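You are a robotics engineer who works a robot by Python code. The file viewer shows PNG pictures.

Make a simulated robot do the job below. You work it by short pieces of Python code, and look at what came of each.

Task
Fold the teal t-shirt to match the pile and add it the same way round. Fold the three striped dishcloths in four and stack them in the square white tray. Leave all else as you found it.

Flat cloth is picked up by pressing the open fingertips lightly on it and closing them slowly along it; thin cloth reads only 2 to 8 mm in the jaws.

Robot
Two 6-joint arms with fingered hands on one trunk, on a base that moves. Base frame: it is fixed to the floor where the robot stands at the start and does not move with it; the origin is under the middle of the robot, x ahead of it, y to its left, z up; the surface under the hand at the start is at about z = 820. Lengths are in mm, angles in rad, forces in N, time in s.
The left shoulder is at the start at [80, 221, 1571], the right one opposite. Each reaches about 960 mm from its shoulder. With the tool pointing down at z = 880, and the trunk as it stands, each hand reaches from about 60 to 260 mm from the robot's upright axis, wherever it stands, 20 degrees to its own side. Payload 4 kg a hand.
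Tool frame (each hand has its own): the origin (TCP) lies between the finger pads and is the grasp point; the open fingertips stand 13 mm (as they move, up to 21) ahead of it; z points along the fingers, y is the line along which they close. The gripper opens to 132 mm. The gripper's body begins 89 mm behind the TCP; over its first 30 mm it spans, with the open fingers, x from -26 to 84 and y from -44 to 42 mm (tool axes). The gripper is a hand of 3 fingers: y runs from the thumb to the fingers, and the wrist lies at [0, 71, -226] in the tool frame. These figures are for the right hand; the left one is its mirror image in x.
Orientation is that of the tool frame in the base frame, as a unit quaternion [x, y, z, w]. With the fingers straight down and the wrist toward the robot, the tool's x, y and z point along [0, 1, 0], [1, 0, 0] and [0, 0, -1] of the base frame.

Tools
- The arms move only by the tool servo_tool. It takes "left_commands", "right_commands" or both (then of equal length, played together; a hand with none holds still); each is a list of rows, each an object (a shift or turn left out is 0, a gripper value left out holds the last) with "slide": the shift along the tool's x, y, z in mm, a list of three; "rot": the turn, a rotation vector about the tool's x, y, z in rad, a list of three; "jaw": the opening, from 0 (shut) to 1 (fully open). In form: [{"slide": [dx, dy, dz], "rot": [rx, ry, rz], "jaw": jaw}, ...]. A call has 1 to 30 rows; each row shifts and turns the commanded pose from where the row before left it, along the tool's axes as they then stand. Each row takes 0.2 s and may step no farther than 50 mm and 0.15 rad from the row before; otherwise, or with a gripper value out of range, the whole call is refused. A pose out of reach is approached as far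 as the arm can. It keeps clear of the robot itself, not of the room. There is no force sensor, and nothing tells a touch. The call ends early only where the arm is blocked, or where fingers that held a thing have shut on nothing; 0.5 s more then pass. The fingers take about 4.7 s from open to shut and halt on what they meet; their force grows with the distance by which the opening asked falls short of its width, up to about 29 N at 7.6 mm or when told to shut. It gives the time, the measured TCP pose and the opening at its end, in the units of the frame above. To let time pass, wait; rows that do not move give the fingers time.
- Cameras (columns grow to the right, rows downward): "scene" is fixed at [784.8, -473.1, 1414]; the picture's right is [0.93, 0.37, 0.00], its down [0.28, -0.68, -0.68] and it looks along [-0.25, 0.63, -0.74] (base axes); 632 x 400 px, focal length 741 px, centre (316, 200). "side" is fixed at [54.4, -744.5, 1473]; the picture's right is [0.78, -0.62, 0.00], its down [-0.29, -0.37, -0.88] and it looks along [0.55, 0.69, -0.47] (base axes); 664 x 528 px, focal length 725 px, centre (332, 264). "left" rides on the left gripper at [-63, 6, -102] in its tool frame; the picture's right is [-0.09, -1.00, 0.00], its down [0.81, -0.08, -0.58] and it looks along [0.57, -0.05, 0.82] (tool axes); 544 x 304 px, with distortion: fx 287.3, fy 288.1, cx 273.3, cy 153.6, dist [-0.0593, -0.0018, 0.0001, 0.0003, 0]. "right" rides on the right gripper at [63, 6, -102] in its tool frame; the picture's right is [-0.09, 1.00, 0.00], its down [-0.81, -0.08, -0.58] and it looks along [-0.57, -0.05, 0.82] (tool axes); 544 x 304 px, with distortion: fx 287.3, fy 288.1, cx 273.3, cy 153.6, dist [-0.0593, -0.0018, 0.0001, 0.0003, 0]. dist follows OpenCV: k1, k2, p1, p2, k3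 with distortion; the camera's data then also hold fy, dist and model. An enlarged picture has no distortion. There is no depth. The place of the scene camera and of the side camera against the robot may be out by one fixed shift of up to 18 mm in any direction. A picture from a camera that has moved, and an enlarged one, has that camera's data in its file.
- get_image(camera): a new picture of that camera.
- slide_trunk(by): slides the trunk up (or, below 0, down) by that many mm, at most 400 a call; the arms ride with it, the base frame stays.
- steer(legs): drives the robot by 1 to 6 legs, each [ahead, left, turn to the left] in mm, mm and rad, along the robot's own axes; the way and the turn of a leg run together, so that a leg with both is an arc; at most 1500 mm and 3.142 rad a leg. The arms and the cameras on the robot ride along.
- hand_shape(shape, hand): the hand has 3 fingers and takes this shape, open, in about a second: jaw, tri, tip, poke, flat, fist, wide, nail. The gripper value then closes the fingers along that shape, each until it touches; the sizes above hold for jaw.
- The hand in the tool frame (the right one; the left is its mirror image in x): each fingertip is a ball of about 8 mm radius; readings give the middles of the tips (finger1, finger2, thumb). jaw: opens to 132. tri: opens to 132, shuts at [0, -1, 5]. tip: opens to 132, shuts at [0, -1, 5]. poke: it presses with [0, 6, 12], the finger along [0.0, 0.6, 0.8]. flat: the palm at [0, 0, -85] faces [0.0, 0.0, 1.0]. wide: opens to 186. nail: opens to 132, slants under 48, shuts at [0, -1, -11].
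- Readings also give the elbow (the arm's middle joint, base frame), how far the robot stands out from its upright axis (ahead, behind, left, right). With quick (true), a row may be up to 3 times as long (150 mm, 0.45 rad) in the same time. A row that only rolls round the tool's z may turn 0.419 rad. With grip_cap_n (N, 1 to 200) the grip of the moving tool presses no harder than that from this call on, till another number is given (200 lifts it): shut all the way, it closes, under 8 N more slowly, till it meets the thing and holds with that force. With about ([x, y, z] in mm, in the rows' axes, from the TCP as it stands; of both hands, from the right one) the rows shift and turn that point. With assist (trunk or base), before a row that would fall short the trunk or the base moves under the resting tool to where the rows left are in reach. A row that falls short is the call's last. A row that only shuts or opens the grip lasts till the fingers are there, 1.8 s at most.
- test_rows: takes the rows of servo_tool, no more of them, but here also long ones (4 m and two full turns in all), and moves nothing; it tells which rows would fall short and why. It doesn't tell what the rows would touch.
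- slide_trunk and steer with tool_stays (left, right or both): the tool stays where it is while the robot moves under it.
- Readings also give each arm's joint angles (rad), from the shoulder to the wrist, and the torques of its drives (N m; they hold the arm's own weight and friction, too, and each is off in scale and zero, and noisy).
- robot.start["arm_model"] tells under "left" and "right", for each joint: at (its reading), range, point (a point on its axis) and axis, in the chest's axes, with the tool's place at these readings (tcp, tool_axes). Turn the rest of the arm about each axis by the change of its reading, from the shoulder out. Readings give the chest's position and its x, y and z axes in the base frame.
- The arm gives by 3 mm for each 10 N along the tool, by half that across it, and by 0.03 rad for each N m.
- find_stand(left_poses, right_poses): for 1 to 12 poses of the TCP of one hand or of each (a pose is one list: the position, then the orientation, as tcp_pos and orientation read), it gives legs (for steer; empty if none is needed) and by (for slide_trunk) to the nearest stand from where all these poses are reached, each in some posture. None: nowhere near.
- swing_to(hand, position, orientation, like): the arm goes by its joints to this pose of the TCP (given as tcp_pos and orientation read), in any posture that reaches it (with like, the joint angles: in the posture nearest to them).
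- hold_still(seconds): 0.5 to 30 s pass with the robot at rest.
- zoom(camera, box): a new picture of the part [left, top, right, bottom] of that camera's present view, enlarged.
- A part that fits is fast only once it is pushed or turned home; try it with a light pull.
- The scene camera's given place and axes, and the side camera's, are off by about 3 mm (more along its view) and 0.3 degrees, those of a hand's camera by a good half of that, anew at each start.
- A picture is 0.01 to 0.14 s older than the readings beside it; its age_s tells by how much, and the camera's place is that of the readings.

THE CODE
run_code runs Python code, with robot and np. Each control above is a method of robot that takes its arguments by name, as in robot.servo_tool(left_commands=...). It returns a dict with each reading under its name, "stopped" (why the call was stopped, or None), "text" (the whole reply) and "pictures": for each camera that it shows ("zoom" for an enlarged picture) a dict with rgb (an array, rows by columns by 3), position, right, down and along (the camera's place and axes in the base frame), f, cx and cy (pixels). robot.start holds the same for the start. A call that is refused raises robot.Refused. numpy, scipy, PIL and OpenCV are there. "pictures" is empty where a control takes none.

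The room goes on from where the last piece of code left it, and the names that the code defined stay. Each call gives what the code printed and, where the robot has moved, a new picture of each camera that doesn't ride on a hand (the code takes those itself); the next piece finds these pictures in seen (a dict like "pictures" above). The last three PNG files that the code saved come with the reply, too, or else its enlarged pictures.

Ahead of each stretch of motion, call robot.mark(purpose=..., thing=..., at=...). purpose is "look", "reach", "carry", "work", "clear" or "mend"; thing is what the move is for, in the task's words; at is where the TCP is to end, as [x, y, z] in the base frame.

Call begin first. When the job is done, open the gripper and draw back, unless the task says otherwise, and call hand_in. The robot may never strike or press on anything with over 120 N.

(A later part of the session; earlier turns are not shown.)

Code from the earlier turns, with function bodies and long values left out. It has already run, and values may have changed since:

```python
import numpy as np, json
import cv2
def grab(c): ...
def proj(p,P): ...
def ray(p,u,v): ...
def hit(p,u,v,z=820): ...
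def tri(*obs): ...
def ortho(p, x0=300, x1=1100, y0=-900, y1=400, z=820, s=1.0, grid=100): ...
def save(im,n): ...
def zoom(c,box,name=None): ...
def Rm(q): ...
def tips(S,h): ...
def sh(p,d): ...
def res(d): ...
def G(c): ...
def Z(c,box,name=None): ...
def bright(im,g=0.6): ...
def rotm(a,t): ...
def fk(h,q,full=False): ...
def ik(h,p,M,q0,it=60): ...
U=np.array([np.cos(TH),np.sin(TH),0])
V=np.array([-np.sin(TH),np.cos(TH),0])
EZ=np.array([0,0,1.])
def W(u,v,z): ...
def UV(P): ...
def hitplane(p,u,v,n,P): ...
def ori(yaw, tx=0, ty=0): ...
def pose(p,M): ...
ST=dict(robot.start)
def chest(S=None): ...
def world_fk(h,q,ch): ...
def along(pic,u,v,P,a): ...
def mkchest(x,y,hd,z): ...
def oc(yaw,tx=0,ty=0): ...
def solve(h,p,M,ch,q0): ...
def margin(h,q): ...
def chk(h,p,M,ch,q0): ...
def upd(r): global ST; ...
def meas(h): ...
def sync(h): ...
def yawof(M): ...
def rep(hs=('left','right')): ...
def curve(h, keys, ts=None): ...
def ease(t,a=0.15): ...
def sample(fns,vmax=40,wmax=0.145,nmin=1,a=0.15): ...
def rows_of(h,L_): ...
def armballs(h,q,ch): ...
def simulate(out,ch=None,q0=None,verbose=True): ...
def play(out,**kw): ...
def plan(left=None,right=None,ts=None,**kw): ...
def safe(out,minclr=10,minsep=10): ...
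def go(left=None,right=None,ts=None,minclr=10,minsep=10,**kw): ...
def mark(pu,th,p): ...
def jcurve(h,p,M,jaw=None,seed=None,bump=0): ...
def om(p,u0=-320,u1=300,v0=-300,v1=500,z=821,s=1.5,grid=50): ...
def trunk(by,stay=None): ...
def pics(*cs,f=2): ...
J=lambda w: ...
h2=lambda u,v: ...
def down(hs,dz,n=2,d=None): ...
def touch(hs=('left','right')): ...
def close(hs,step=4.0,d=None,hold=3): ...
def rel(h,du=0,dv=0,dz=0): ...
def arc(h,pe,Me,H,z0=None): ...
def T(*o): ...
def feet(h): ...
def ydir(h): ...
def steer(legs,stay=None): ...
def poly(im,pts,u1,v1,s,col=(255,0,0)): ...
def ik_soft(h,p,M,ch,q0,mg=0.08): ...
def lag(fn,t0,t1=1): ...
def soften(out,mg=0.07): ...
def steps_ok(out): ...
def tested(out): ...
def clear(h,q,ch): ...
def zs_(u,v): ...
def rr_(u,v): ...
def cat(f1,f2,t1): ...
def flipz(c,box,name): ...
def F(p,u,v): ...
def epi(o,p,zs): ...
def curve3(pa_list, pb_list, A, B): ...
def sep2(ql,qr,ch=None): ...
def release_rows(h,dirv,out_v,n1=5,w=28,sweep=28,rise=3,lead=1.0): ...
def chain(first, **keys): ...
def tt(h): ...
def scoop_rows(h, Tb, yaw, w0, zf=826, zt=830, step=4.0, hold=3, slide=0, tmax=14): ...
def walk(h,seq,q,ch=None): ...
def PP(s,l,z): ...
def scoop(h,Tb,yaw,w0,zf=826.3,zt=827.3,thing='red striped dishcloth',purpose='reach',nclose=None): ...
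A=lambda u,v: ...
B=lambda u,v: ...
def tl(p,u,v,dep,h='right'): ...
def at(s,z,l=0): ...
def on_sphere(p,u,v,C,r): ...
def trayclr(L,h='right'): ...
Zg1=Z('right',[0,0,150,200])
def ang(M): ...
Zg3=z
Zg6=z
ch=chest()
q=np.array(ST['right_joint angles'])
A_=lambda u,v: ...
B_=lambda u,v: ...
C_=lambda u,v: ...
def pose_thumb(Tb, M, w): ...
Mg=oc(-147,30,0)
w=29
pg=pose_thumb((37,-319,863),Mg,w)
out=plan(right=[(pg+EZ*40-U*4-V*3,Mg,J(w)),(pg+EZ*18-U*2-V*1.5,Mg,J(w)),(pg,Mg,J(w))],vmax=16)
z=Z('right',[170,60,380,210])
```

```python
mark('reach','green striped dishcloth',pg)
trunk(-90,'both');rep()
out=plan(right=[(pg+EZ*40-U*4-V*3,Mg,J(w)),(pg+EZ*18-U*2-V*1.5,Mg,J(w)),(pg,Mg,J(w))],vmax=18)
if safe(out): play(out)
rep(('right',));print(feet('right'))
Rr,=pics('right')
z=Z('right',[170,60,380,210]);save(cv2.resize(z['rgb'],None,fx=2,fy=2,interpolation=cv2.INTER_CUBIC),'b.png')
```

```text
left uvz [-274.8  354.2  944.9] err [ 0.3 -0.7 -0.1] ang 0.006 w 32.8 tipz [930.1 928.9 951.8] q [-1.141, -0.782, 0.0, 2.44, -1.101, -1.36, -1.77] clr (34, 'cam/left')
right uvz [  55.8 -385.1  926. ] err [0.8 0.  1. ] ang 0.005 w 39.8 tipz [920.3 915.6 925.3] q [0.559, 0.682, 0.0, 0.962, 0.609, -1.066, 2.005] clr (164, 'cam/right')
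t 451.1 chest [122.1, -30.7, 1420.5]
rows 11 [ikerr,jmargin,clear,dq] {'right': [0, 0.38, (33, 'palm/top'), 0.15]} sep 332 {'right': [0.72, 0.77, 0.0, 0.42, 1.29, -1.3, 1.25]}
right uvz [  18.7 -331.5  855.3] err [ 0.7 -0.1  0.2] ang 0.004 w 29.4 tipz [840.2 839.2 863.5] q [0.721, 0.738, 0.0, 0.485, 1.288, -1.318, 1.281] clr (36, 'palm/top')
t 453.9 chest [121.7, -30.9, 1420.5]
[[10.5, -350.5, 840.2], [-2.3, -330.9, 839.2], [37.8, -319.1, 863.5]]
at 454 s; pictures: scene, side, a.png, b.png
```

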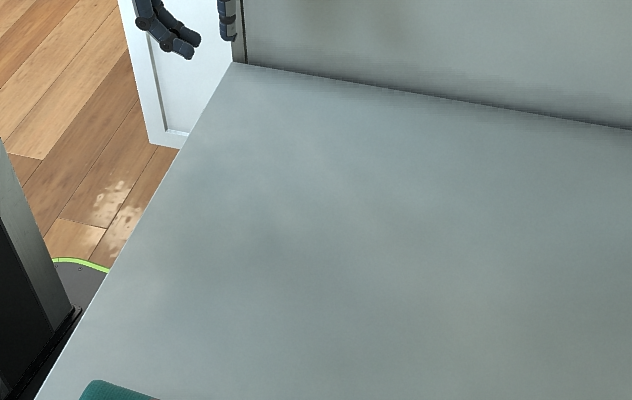

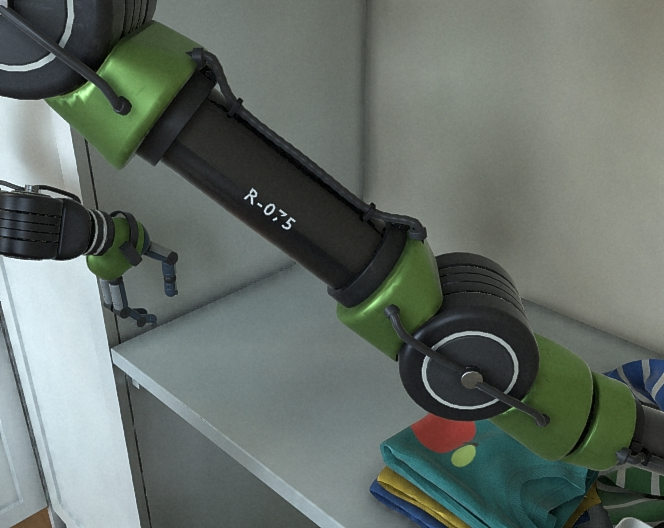

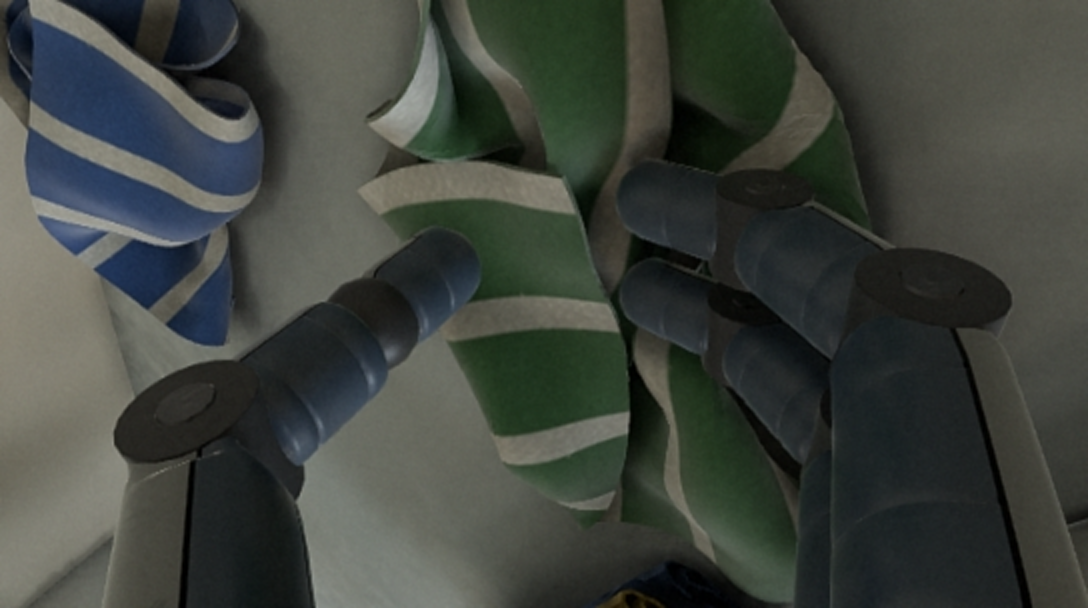

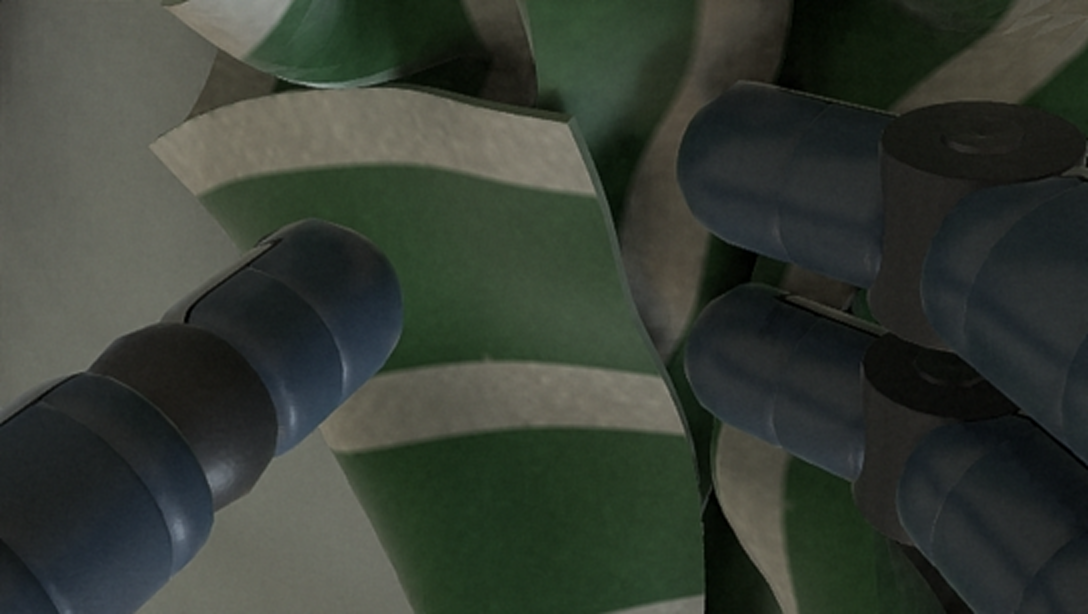

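```python
Zg7=z
for nm,a in[('C',(570,120)),('Cs',(598,196)),('s2a',(664,378)),('s2b',(687,435)),('bend',(150,147))]:
    print(nm,[UV(hit(Zg7,*h2(*a),z=zz)).round().tolist() for zz in(835,842,849,856)])
print(UV(Zg7['position']))
```

```text
C [[31.0, -338.0, 835.0], [30.0, -343.0, 842.0], [28.0, -348.0, 849.0], [26.0, -353.0, 856.0]]
Cs [[24.0, -332.0, 835.0], [23.0, -338.0, 842.0], [22.0, -343.0, 849.0], [20.0, -349.0, 856.0]]
s2a [[5.0, -317.0, 835.0], [5.0, -323.0, 842.0], [5.0, -330.0, 849.0], [5.0, -336.0, 856.0]]
s2b [[-2.0, -312.0, 835.0], [-2.0, -318.0, 842.0], [-1.0, -325.0, 849.0], [-0.0, -332.0, 856.0]]
bend [[84.0, -288.0, 835.0], [79.0, -296.0, 842.0], [74.0, -305.0, 849.0], [68.0, -313.0, 856.0]]
[   6.1 -414.8  941.2]
at 454 s; pictures: none, as the robot has not moved
```

```python
def pose_fing(Fb,M,w):
    return W(*Fb)-M@np.array([0,(w/2+8),5])
dd=np.array([np.cos(np.radians(33)),np.sin(np.radians(33))]);F0=np.array([3.8,-340.5])
L=[]
for s,zf,w_,t in[(0,835.5,29,30),(4,835,26,30),(8,835,22,30),(12,835,18,30),(15,835.5,15,30)]:
    M_=oc(-147,t,0);L.append((pose_fing((*(F0+dd*s),zf),M_,w_),M_,J(w_)))
out={'right':L}
if safe(out): play(out)
rep(('right',));print(feet('right'))
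Rr,=pics('right')
z=Z('right',[170,60,380,210]);save(cv2.resize(z['rgb'],None,fx=2,fy=2,interpolation=cv2.INTER_CUBIC),'b.png')
```

```text
rows 5 [ikerr,jmargin,clear,dq] {'right': [1, 0.18, (26, 'palm/top'), 0.15]} sep 355 {'right': [0.7, 0.86, 0.0, 0.21, 1.33, -1.26, 1.14]}
right uvz [  26.7 -327.3  847.7] err [ 1.3 -0.8  0.1] ang 0.004 w 13.1 tipz [838.9 838.4 851.3] q [0.705, 0.813, 0.0, 0.309, 1.319, -1.278, 1.185] clr (27, 'palm/top')
t 455.5 chest [121.9, -30.9, 1420.5]
[[26.2, -342.7, 838.9], [12.5, -321.5, 838.4], [36.4, -320.1, 851.3]]
at 456 s; pictures: scene, side, a.png, b.png
```

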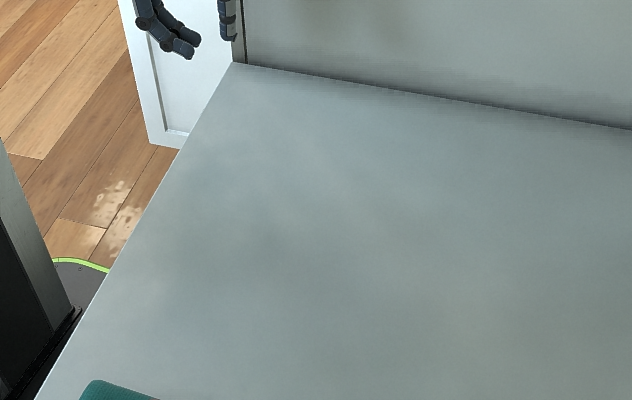

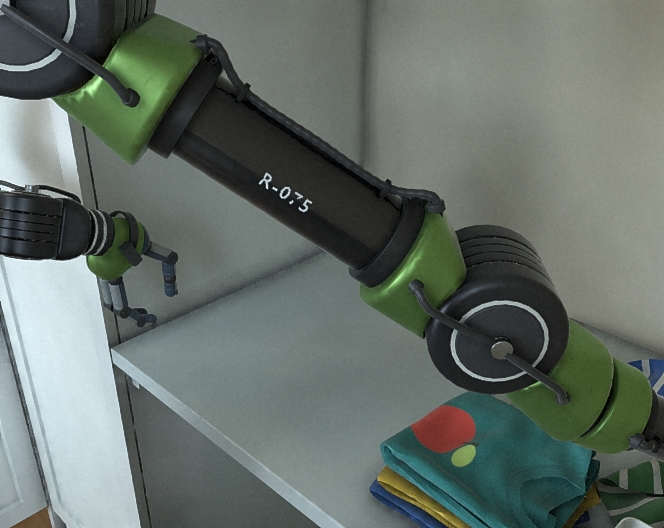

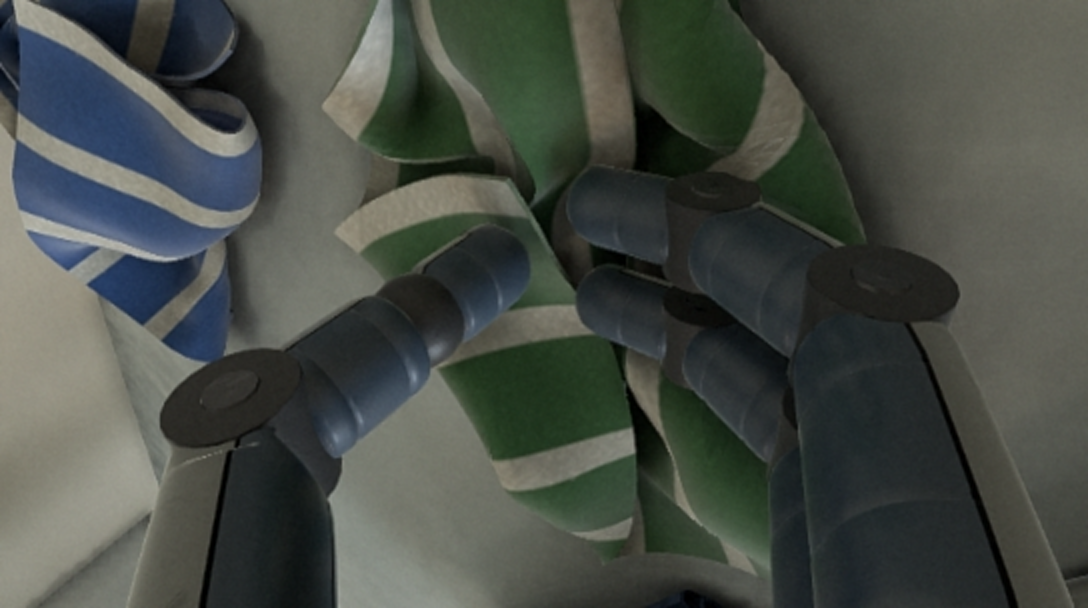

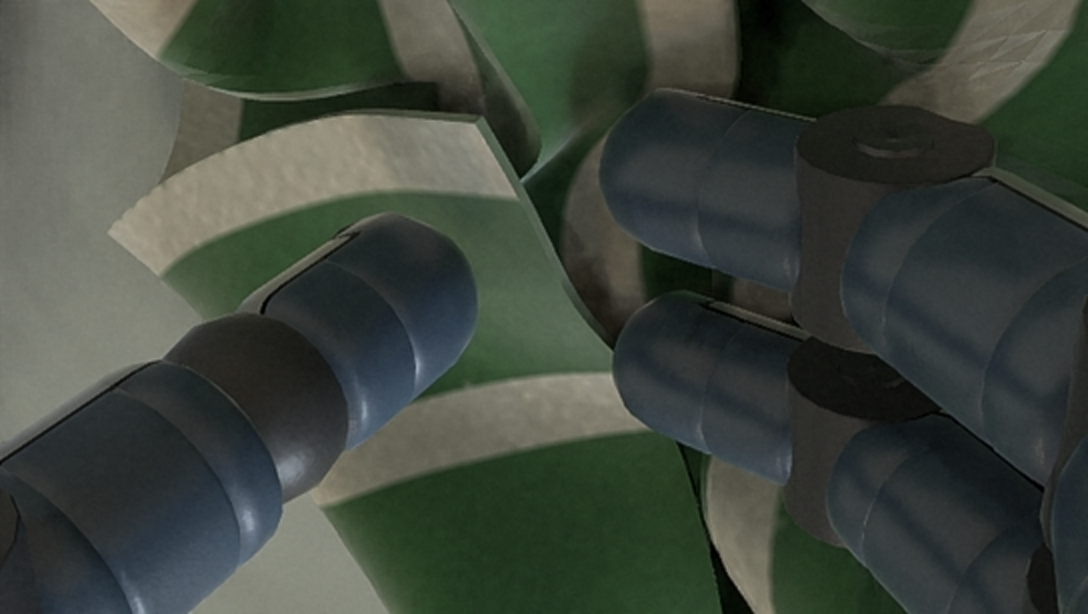

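```python
Zg8=z
for nm,a in[('C',(482,118)),('Cs',(519,198)),('e25',(562,280)),('s2b',(672,432)),('bend',(107,232)),('w25',(380,110))]:
    print(nm,[UV(hit(Zg8,*h2(*a),z=zz)).round().tolist() for zz in(828,835,842,849,856)])
print(UV(Zg8['position']))
print('s3',[UV(hit(Rr,*h2(633,430),z=zz)).round().tolist() for zz in(828,835,842,849,856)])
Sd=G('side');print(proj(Sd,W(30,-340,850)))
```

```text
C [[48.0, -327.0, 828.0], [46.0, -332.0, 835.0], [44.0, -338.0, 842.0], [42.0, -343.0, 849.0], [39.0, -349.0, 856.0]]
Cs [[40.0, -321.0, 828.0], [38.0, -327.0, 835.0], [36.0, -333.0, 842.0], [35.0, -339.0, 849.0], [33.0, -345.0, 856.0]]
e25 [[30.0, -315.0, 828.0], [29.0, -321.0, 835.0], [28.0, -328.0, 842.0], [27.0, -334.0, 849.0], [26.0, -340.0, 856.0]]
s2b [[8.0, -307.0, 828.0], [8.0, -314.0, 835.0], [8.0, -320.0, 842.0], [9.0, -327.0, 849.0], [9.0, -334.0, 856.0]]
bend [[96.0, -261.0, 828.0], [90.0, -271.0, 835.0], [85.0, -281.0, 842.0], [80.0, -291.0, 849.0], [74.0, -301.0, 856.0]]
w25 [[60.0, -318.0, 828.0], [57.0, -324.0, 835.0], [54.0, -330.0, 842.0], [51.0, -336.0, 849.0], [48.0, -342.0, 856.0]]
[  14.2 -410.5  933.7]
s3 [[-15.0, -281.0, 828.0], [-13.0, -290.0, 835.0], [-12.0, -298.0, 842.0], [-10.0, -307.0, 849.0], [-8.0, -316.0, 856.0]]
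[722.32298362 488.26434693]
at 456 s; pictures: none, as the robot has not moved
```

```python
q=np.array(ST['right_joint angles'])
walk('right',[(W(35,-335,880),oc(-170,10,0)),(W(45,-332,885),oc(-195,-10,0)),(W(45,-328,845),oc(-197,-12,0)),(W(45,-328,845),oc(-200,-12,8)),(W(45,-328,845),oc(-197,-20,0)),(W(45,-328,845),oc(-200,-12,-8))],q)
mark('mend','green striped dishcloth',W(48,-332,885))
out=plan(right=[(rel('right',-3,-3,22),oc(-150,27,0),J(22)),(W(48,-332,885),oc(-194,-8,0),J(30))],vmax=18)
if safe(out): play(out)
rep(('right',));print(feet('right'))
Rr,=pics('right')
Zg9=Z('right',[170,60,380,210]);save(cv2.resize(Zg9['rgb'],None,fx=2,fy=2,interpolation=cv2.INTER_CUBIC),'b.png')
```

```text
r [  35. -335.  880.] [ 0.56  0.59  0.    0.97  0.74 -1.04  2.07] 0 0.93 (134, 'cam/top')
   r [  45. -332.  885.] [ 0.44  0.82  0.    0.64  0.18 -0.97  2.78] 0 0.22 (142, 'cam/top')
   r [  45. -328.  845.] [ 0.43  1.03  0.    0.11  0.19 -0.67  2.77] 5 0.08 (104, 'cam/top')
   r [  45. -328.  845.] [ 0.38  0.97  0.    0.21 -0.06 -0.68  2.96] 1 0.04 (109, 'cam/top')
   r [  45. -328.  845.] [ 0.42  0.82  0.    0.57  0.09 -1.    2.87] 29 0.14 (116, 'cam/top')
   r [  45. -328.  845.] [ 0.47  1.07  0.    0.03  0.34 -0.66  2.74] 14 0.0 (101, 'cam/top')
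rows 9 [ikerr,jmargin,clear,dq] {'right': [0, 0.25, (44, 'palm/top'), 0.28]} sep 329 {'right': [0.44, 0.79, 0.0, 0.69, 0.2, -0.96, 2.75]}
right uvz [  48.6 -331.8  885.5] err [0.6 0.3 0.5] ang 0.005 w 29.9 tipz [884.4 883.6 878.1] q [0.442, 0.766, 0.0, 0.75, 0.199, -0.984, 2.756] clr (145, 'cam/top')
t 458.1 chest [122.3, -30.5, 1420.5]
[[22.7, -338.7, 884.4], [29.2, -314.2, 883.6], [70.8, -338.2, 878.1]]
at 458 s; pictures: scene, side, a.png, b.png
```

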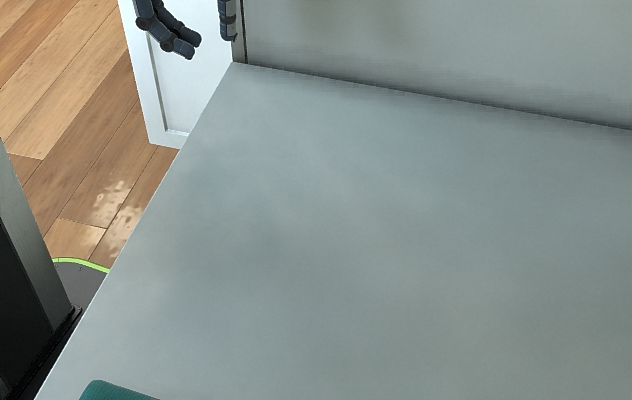

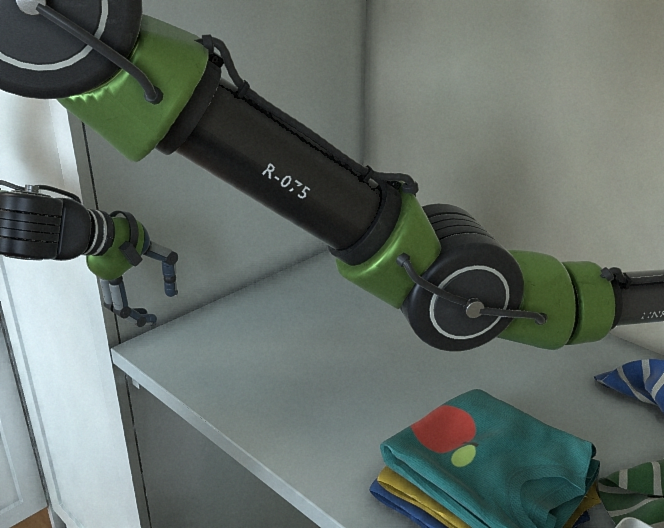

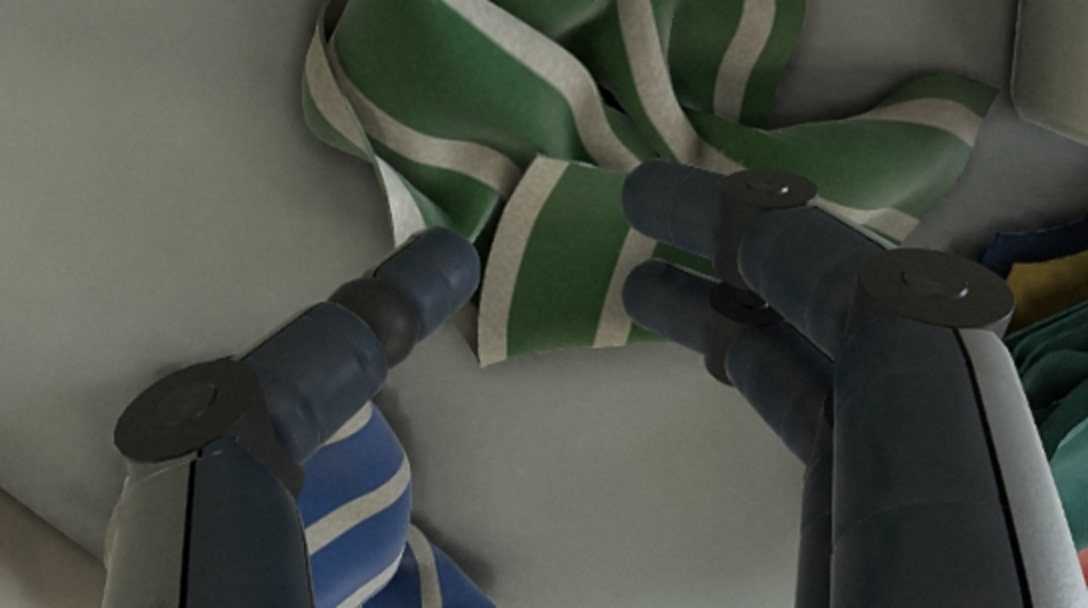

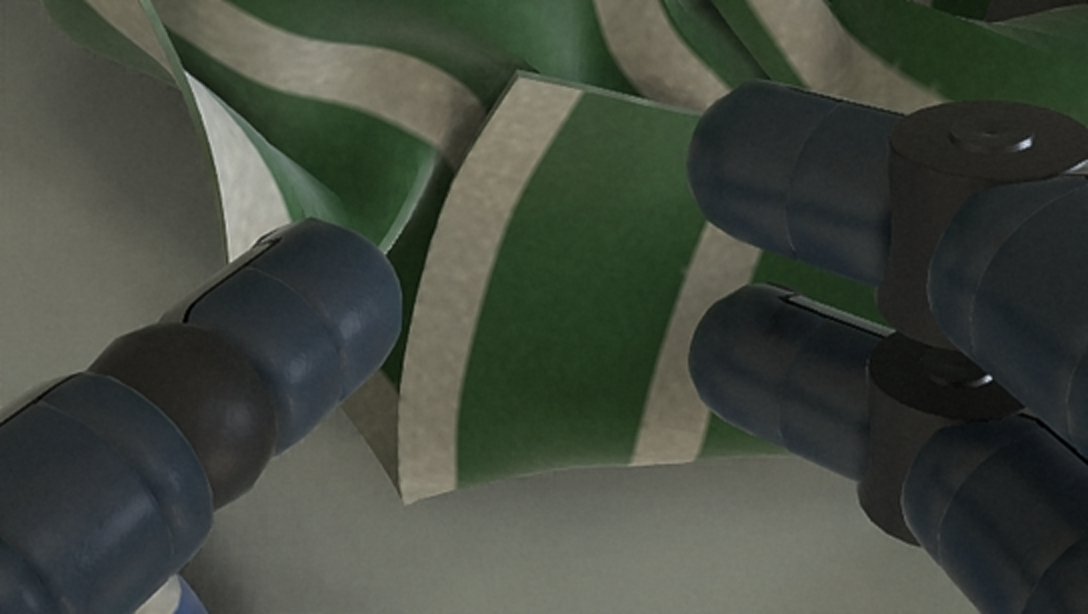

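```python
A_=lambda u,v:(Zg9,*h2(u,v));B_=lambda u,v:(Zg8,*h2(u,v))
print('C',T(A_(518,72),B_(482,118)),'Cs',T(A_(583,93),B_(519,198)),'bend',T(A_(404,503),B_(107,232)))
print('white edge',curve3([(490,112),(458,170),(432,240),(412,320),(400,400)],[(482,118),(430,112),(380,110),(320,118),(260,135),(200,162),(150,195),(107,232)],A_,B_))
print('stripe in',curve3([(550,140),(515,205),(487,280),(467,360),(458,440)],[(519,198),(450,192),(390,191),(330,198),(260,218),(200,248),(162,276)],A_,B_))
print('wave fold',curve3([(440,158),(415,205),(388,248)],[(438,84),(390,86),(330,97),(270,99),(200,85),(160,62)],A_,B_))
for a in[(190,75),(215,180),(228,258),(300,180),(380,200),(340,75),(430,110)]: print(a,[UV(hit(Zg9,*h2(*a),z=zz)).round().tolist() for zz in(828,840,852)])
print(UV(Zg9['position']))
```

```text
C (array([  42.2, -342.2,  847.3]), [0.2, 0.2]) Cs (array([  35.5, -336. ,  845.9]), [0.1, 0.1]) bend (array([  83.9, -281.7,  842.9]), [0.7, 0.7])
white edge [([47.0, -340.0, 850.0], 0.0), ([54.0, -335.0, 852.0], 0.0), ([62.0, -319.0, 836.0], 0.2), ([81.0, -276.0, 780.0], 0.0), ([124.0, -168.0, 640.0], 0.0)]
stripe in [([42.0, -332.0, 848.0], 0.0), ([49.0, -325.0, 847.0], 0.0), ([57.0, -311.0, 837.0], 0.0), ([72.0, -271.0, 794.0], 0.0), ([108.0, -155.0, 658.0], 0.0)]
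wave fold [([54.0, -341.0, 861.0], 0.0), ([60.0, -335.0, 858.0], 0.0), ([66.0, -329.0, 854.0], 0.0)]
(190, 75) [[84.0, -352.0, 828.0], [81.0, -355.0, 840.0], [78.0, -358.0, 852.0]]
(215, 180) [[89.0, -337.0, 828.0], [85.0, -341.0, 840.0], [82.0, -345.0, 852.0]]
(228, 258) [[93.0, -325.0, 828.0], [89.0, -330.0, 840.0], [85.0, -335.0, 852.0]]
(300, 180) [[78.0, -332.0, 828.0], [75.0, -337.0, 840.0], [72.0, -341.0, 852.0]]
(380, 200) [[68.0, -325.0, 828.0], [66.0, -330.0, 840.0], [64.0, -335.0, 852.0]]
(340, 75) [[66.0, -344.0, 828.0], [64.0, -348.0, 840.0], [62.0, -352.0, 852.0]]
(430, 110) [[56.0, -335.0, 828.0], [55.0, -339.0, 840.0], [54.0, -344.0, 852.0]]
[  42.  -394.6  988. ]
at 458 s; pictures: none, as the robot has not moved
```

```python
Mg=oc(-197,-25,0);w=26
pg=pose_thumb((80,-314,838.5),Mg,w)
print(UV(pg),[UV(pg+Mg@np.array([s*12,w/2+8,4])).tolist() for s in(-1,1)])
q=np.array(ST['right_joint angles']);ch=chest()
for dz in(-40,-60):
    walk('right',[(pg+EZ*(-dz),Mg)],q);walk('right',[(pg,Mg)],q,(ch[0]+EZ*dz,ch[1]))
```

```text
[  62.8 -308.7  851.9] [[46.4, -291.2, 857.1], [39.4, -314.1, 857.1]]
   r [  63. -309.  892.] [ 0.37  1.15  0.    0.03  0.06 -0.91  2.92] 38 0.0 (150, 'fore/camera')
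   r [  63. -309.  852.] [ 0.37  1.15  0.    0.03  0.06 -0.91  2.92] 38 0.0 (117, 'cam/top')
   r [  63. -309.  912.] [ 0.37  1.18  0.    0.03  0.06 -0.94  2.92] 31 0.0 (135, 'fore/camera')
   r [  63. -309.  852.] [ 0.37  1.18  0.    0.03  0.06 -0.94  2.92] 31 0.0 (114, 'cam/top')
at 458 s; pictures: none, as the robot has not moved
```

```python
for dz in(-40,-75,-110,-150):
    c2=(ch[0]+EZ*dz,ch[1])
    for t,ty in[(-10,0),(-16,0),(-22,0),(-16,8),(-22,8)]:
        M_=oc(-196,t,ty);p_=pose_thumb((80,-314,838.5),M_,26)
        qq,e=solve('right',p_,M_,c2,q);print(dz,t,ty,round(e),qq.round(2),clear('right',qq,c2))
```

```text
-40 -10 0 0 [ 0.39  0.82  0.    0.65  0.14 -0.96  2.85] (103, 'cam/top')
-40 -16 0 3 [ 0.38  1.03  0.    0.24  0.12 -0.86  2.86] (105, 'cam/top')
-40 -22 0 27 [ 0.38  1.15  0.    0.03  0.08 -0.86  2.88] (114, 'cam/top')
-40 -16 8 0 [ 0.34  0.97  0.    0.36 -0.04 -0.9   2.91] (111, 'cam/top')
-40 -22 8 22 [ 0.33  1.14  0.    0.03 -0.06 -0.83  2.93] (119, 'cam/top')
-75 -10 0 0 [ 0.39  0.79  0.    0.8   0.13 -1.09  2.88] (103, 'cam/top')
-75 -16 0 0 [ 0.38  0.94  0.    0.54  0.1  -1.07  2.88] (104, 'cam/top')
-75 -22 0 16 [ 0.38  1.14  0.    0.14  0.08 -0.97  2.89] (108, 'cam/top')
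-75 -16 8 0 [ 0.34  0.89  0.    0.63 -0.04 -1.08  2.91] (111, 'cam/top')
-75 -22 8 7 [ 0.33  1.05  0.    0.32 -0.06 -1.03  2.92] (113, 'cam/top')
-110 -10 0 0 [ 0.39  0.79  0.    0.91  0.13 -1.19  2.89] (103, 'cam/top')
-110 -16 0 0 [ 0.38  0.9   0.    0.71  0.1  -1.2   2.9 ] (104, 'cam/top')
-110 -22 0 1 [ 0.38  1.15  0.    0.21  0.08 -1.06  2.9 ] (103, 'cam/top')
-110 -16 8 0 [ 0.34  0.87  0.    0.77 -0.03 -1.2   2.9 ] (111, 'cam/top')
-110 -22 8 0 [ 0.33  1.04  0.    0.43 -0.06 -1.14  2.91] (110, 'cam/top')
-150 -10 0 0 [ 0.39  0.8   0.    1.01  0.12 -1.3   2.9 ] (92, 'upper/top')
-150 -16 0 0 [ 0.38  0.9   0.    0.83  0.09 -1.32  2.91] (104, 'cam/top')
-150 -22 0 0 [ 0.38  1.05  0.    0.54  0.07 -1.28  2.91] (103, 'cam/top')
-150 -16 8 0 [ 0.34  0.87  0.    0.88 -0.03 -1.32  2.9 ] (109, 'fore/top')
-150 -22 8 0 [ 0.33  1.    0.    0.63 -0.05 -1.3   2.9 ] (110, 'cam/top')
at 458 s; pictures: none, as the robot has not moved
```

```python
Mg=oc(-197,-17,3);w=36
pg=pose_thumb((80,-314,838),Mg,w)
mark('reach','green striped dishcloth',pg)
trunk(-75,'right')
out=plan(right=[(pg+EZ*20,Mg,J(w)),(pg,Mg,J(w))],vmax=14)
if safe(out): play(out)
rep();print(feet('right'))
Rr,=pics('right')
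Zg10=Z('right',[170,60,380,210]);save(cv2.resize(Zg10['rgb'],None,fx=2,fy=2,interpolation=cv2.INTER_CUBIC),'b.png')
```

```text
rows 5 [ikerr,jmargin,clear,dq] {'right': [0, 0.09, (108, 'cam/top'), 0.12]} sep 336 {'right': [0.37, 0.91, 0.0, 0.59, 0.04, -1.1, 2.91]}
left uvz [-274.6  354.4  870. ] err [ 0.5 -0.5  0. ] ang 0.006 w 32.8 tipz [855.2 854.  876.9] q [-1.141, -0.782, 0.0, 2.44, -1.101, -1.358, -1.768] clr (34, 'cam/left')
right uvz [  57.7 -306.   851.2] err [1.  0.7 1. ] ang 0.006 w 35.4 tipz [854.7 853.2 839.3] q [0.367, 0.883, 0.0, 0.656, 0.042, -1.134, 2.909] clr (111, 'cam/top')
t 461.4 chest [122.4, -30.4, 1346.0]
[[29.0, -309.8, 854.7], [36.8, -287.3, 853.2], [81.0, -313.1, 839.3]]
at 461 s; pictures: scene, side, a.png, b.png
```

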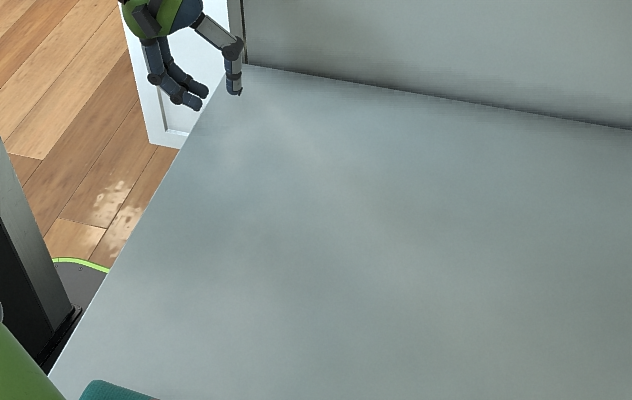

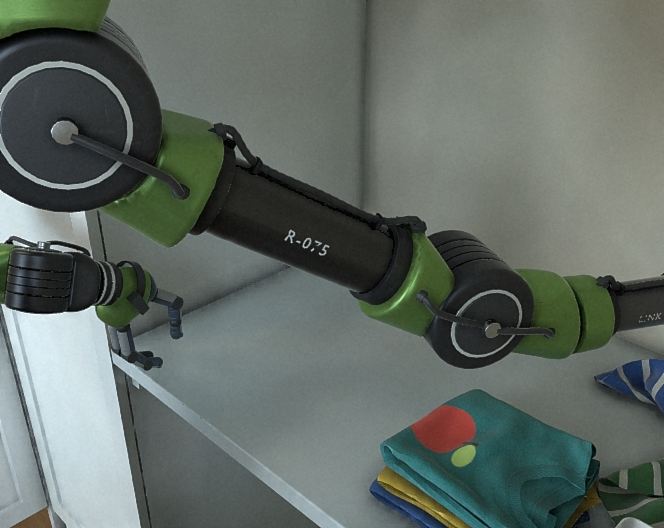

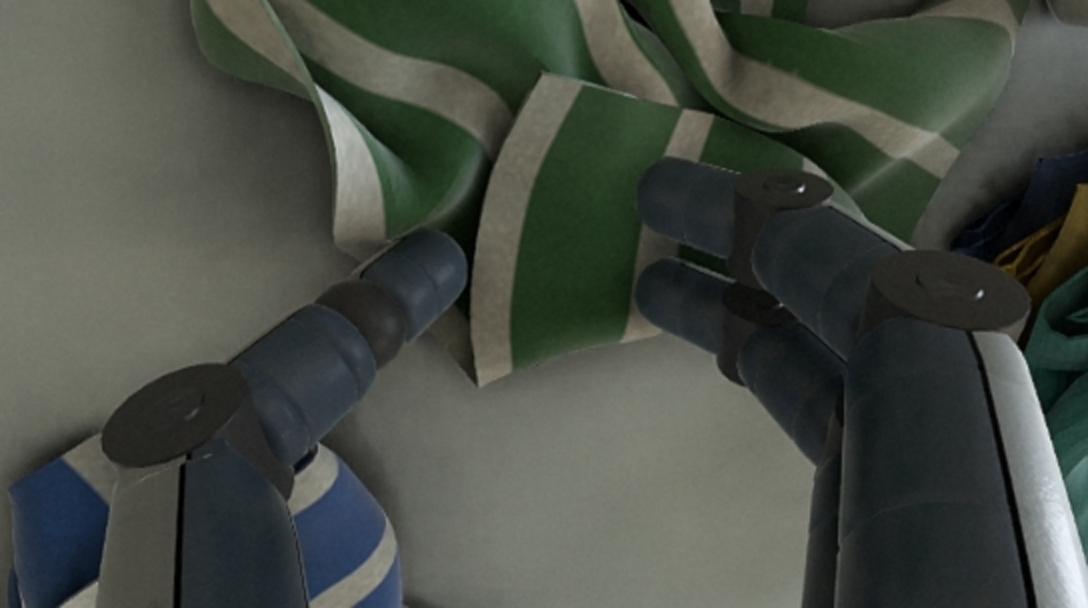

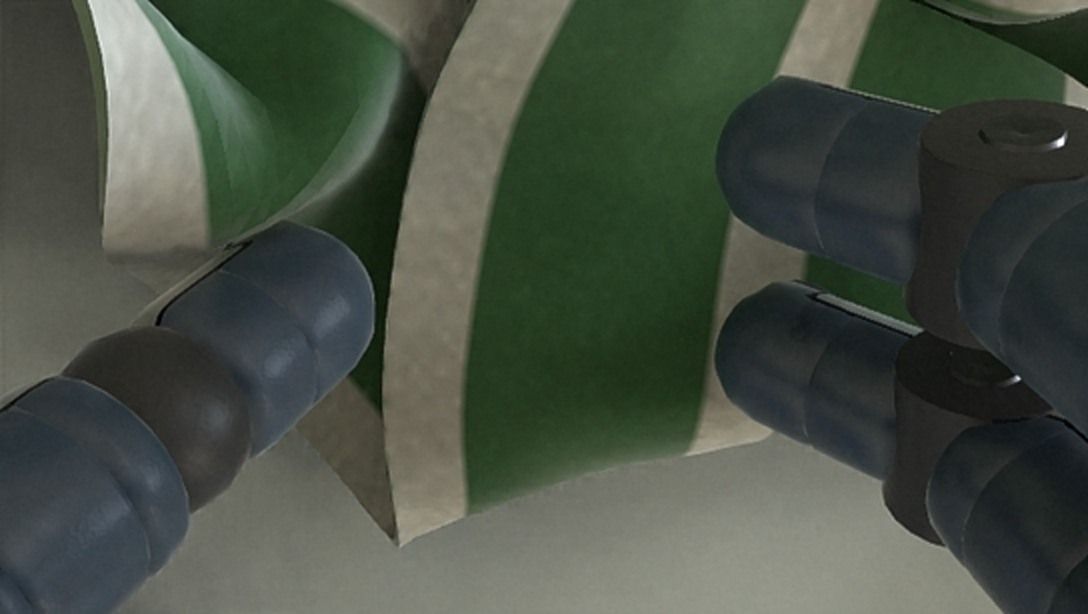

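```python
def poly(p,pts,z): return np.array([UV(hit(p,*h2(*a),z=z))[:2] for a in pts])
def dist2poly(x,P):
    t=np.linspace(0,len(P)-1,200);Q=np.stack([np.interp(t,np.arange(len(P)),P[:,i]) for i in(0,1)],1);return np.linalg.norm(Q-x,axis=1).min()
edge=[(465,5),(432,90),(408,180),(392,270),(384,360),(385,450)]
inner=[(570,0),(520,110),(492,210),(475,300),(464,400),(466,500)]
s2=[(805,0),(780,70),(731,220),(718,300),(705,400),(695,452)]
for zz in(830,838,846,854):
    E=poly(Zg10,edge,zz);print(zz,[round(dist2poly(x,poly(Zg10,s2,zz)),1) for x in E],[round(dist2poly(x,poly(Zg10,inner,zz)),1) for x in E],E.round().tolist())
print('C',T((Rr,*h2(543,72)),(Zg8,*h2(482,118))),'Cs',T((Rr,*h2(582,84)),(Zg8,*h2(519,198))),'s2',T((Rr,*h2(714,115)),(Zg8,*h2(672,432))))
print(curve3([(432,90),(408,180),(392,270),(384,360)],[(482,118),(430,112),(380,110),(320,118),(260,135),(200,162),(150,195),(107,232)],lambda u,v:(Zg10,*h2(u,v)),lambda u,v:(Zg8,*h2(u,v))))
```

```text
830 [np.float64(39.3), np.float64(41.0), np.float64(41.8), np.float64(43.0), np.float64(43.9), np.float64(44.0)] [np.float64(10.6), np.float64(10.4), np.float64(10.6), np.float64(10.7), np.float64(10.6), np.float64(10.5)] [[50.0, -331.0], [57.0, -325.0], [64.0, -317.0], [70.0, -308.0], [76.0, -297.0], [82.0, -286.0]]
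838 [np.float64(36.7), np.float64(38.4), np.float64(39.0), np.float64(40.2), np.float64(41.2), np.float64(41.1)] [np.float64(10.0), np.float64(9.9), np.float64(9.9), np.float64(10.0), np.float64(10.0), np.float64(9.8)] [[51.0, -334.0], [58.0, -328.0], [64.0, -320.0], [70.0, -312.0], [76.0, -302.0], [81.0, -291.0]]
846 [np.float64(34.3), np.float64(35.8), np.float64(36.4), np.float64(37.4), np.float64(38.3), np.float64(38.3)] [np.float64(9.3), np.float64(9.2), np.float64(9.2), np.float64(9.4), np.float64(9.3), np.float64(9.1)] [[52.0, -336.0], [58.0, -330.0], [64.0, -323.0], [70.0, -316.0], [75.0, -306.0], [80.0, -296.0]]
854 [np.float64(31.7), np.float64(33.0), np.float64(33.6), np.float64(34.6), np.float64(35.5), np.float64(35.5)] [np.float64(8.6), np.float64(8.5), np.float64(8.6), np.float64(8.7), np.float64(8.6), np.float64(8.5)] [[53.0, -338.0], [59.0, -333.0], [64.0, -327.0], [69.0, -319.0], [74.0, -311.0], [79.0, -302.0]]
C (array([  42.7, -341.4,  846.1]), [0.4, 0.4]) Cs (array([  36. , -335.8,  844.9]), [0.6, 0.6]) s2 (array([   7.8, -314.5,  836.4]), [0.5, 0.5])
[([57.0, -326.0, 837.0], 1.6), ([63.0, -313.0, 822.0], 0.8), ([72.0, -282.0, 778.0], 0.0), ([76.0, -301.0, 837.0], 0.0)]
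at 461 s; pictures: none, as the robot has not moved
```

```python
dd=np.array([np.cos(np.radians(165)),np.sin(np.radians(165))]);T0=np.array([80,-314.])
L=[(pose_thumb((*(T0+dd*s),zt),Mg,w_),Mg,J(w_)) for s,zt,w_ in[(0,832.5,36),(5,832,34),(11,832,30),(17,833,26),(22,836,23)]]
out={'right':L}
if safe(out): play(out)
rep(('right',));print(feet('right'))
Rr,=pics('right')
Zg11=Z('right',[170,30,380,210]);save(cv2.resize(Zg11['rgb'],None,fx=2,fy=2,interpolation=cv2.INTER_CUBIC),'b.png')
```

```text
rows 5 [ikerr,jmargin,clear,dq] {'right': [0, 0.09, (101, 'cam/top'), 0.1]} sep 335 {'right': [0.37, 0.82, 0.0, 0.75, 0.04, -1.17, 2.91]}
STOPPED: stopped in row 5 (right hand): the held thing left the tool; the commanded pose is now the measured one
clock: 462.9
left_tcp_pos: [403.2, 117.9, 869.9]
left_orientation: [0.741, -0.636, 0.141, -0.163]
left_width: 32.8
left_shape: jaw
left_fingertips: [[-12.0, 25.3, 4.6], [12.1, 25.4, 5.9], [-0.1, -25.9, 4.4]]
left_joint angles: [-1.141, -0.782, 0.0, 2.44, -1.101, -1.358, -1.768]
left_joint torques: [-1.18, -5.42, -0.97, 7.39, -0.9, 0.27, 0.1]
left_elbow: [100.0, 407.0, 1053.0]
right_tcp_pos: [797.7, -495.4, 846.9]
right_orientation: [-0.641, 0.753, 0.095, -0.114]
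right_width: 22.3
right_shape: jaw
right_fingertips: [[12.4, 19.0, 5.9], [-11.3, 20.8, 6.4], [-0.4, -24.4, 4.8]]
right_joint angles: 
right uvz [  42.2 -302.3  846.9] err [0. 0. 0.] ang 0.0 w 22.3 tipz [847.4 846.2 835.2] q [0.374, 0.803, 0.0, 0.798, 0.044, -1.192, 2.906] clr (108, 'cam/top')
t 462.9 chest [122.1, -30.3, 1346.0]
[[19.7, -308.8, 847.4], [24.3, -285.5, 846.2], [63.3, -308.4, 835.2]]
at 463 s; pictures: scene, side, a.png, b.png
```

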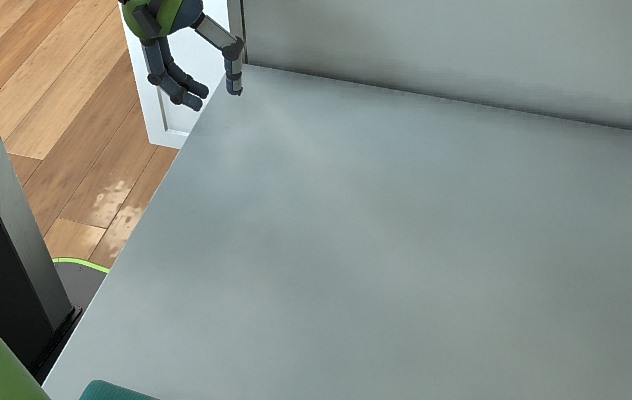

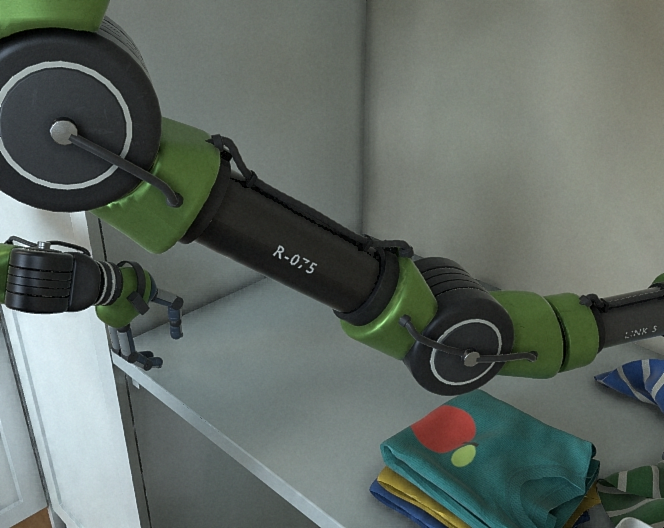

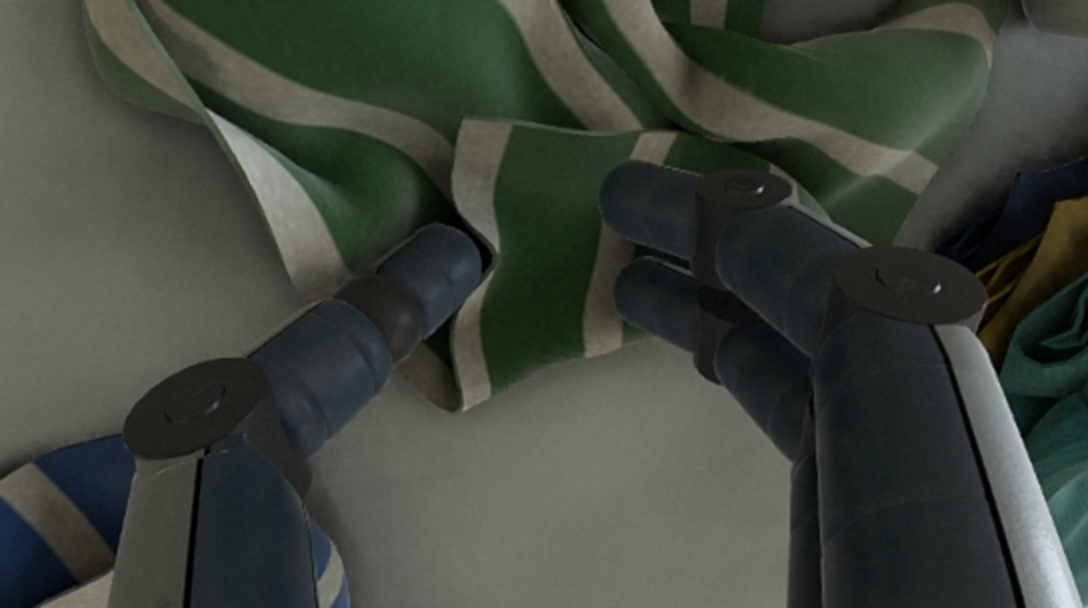

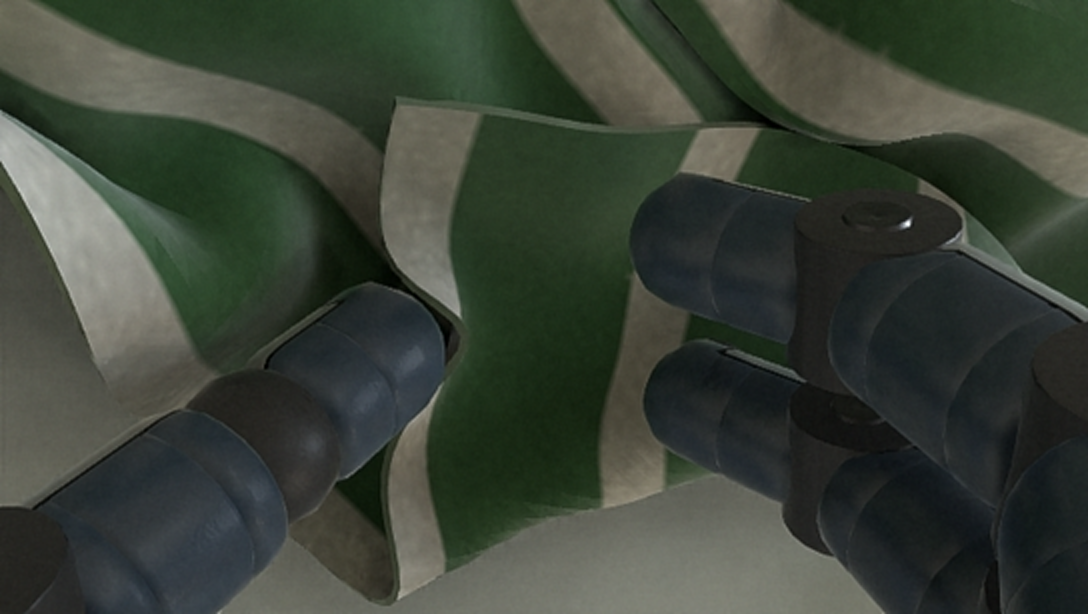

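```python
T1=np.array([63,-308.5])
Mg2=oc(-197,-10,3)
L=[(pose_thumb((*(T1+dd*s),zt),M_,w_),M_,J(w_)) for s,zt,w_,M_ in[(1,841,23,Mg),(3,847,23,oc(-197,-13,3)),(7,853,23,Mg2),(12,856,23,Mg2)]]
out={'right':L}
if safe(out): play(out)
rep(('right',));print(feet('right'))
Rr,=pics('right')
Zg11=Z('right',[170,30,380,210]);save(cv2.resize(Zg11['rgb'],None,fx=2,fy=2,interpolation=cv2.INTER_CUBIC),'b.png')
```

```text
rows 4 [ikerr,jmargin,clear,dq] {'right': [0, 0.09, (109, 'cam/top'), 0.18]} sep 324 {'right': [0.38, 0.67, 0.0, 1.07, 0.07, -1.22, 2.9]}
right uvz [  32.9 -299.3  864.2] err [-0.1  0.2  0.2] ang 0.003 w 22.9 tipz [862.4 862.1 856.7] q [0.386, 0.658, 0.0, 1.103, 0.066, -1.237, 2.906] clr (125, 'fore/top')
t 464.5 chest [122.2, -30.3, 1346.0]
[[10.4, -305.7, 862.4], [17.7, -282.0, 862.1], [51.8, -305.2, 856.7]]
at 464 s; pictures: scene, side, a.png, b.png
```

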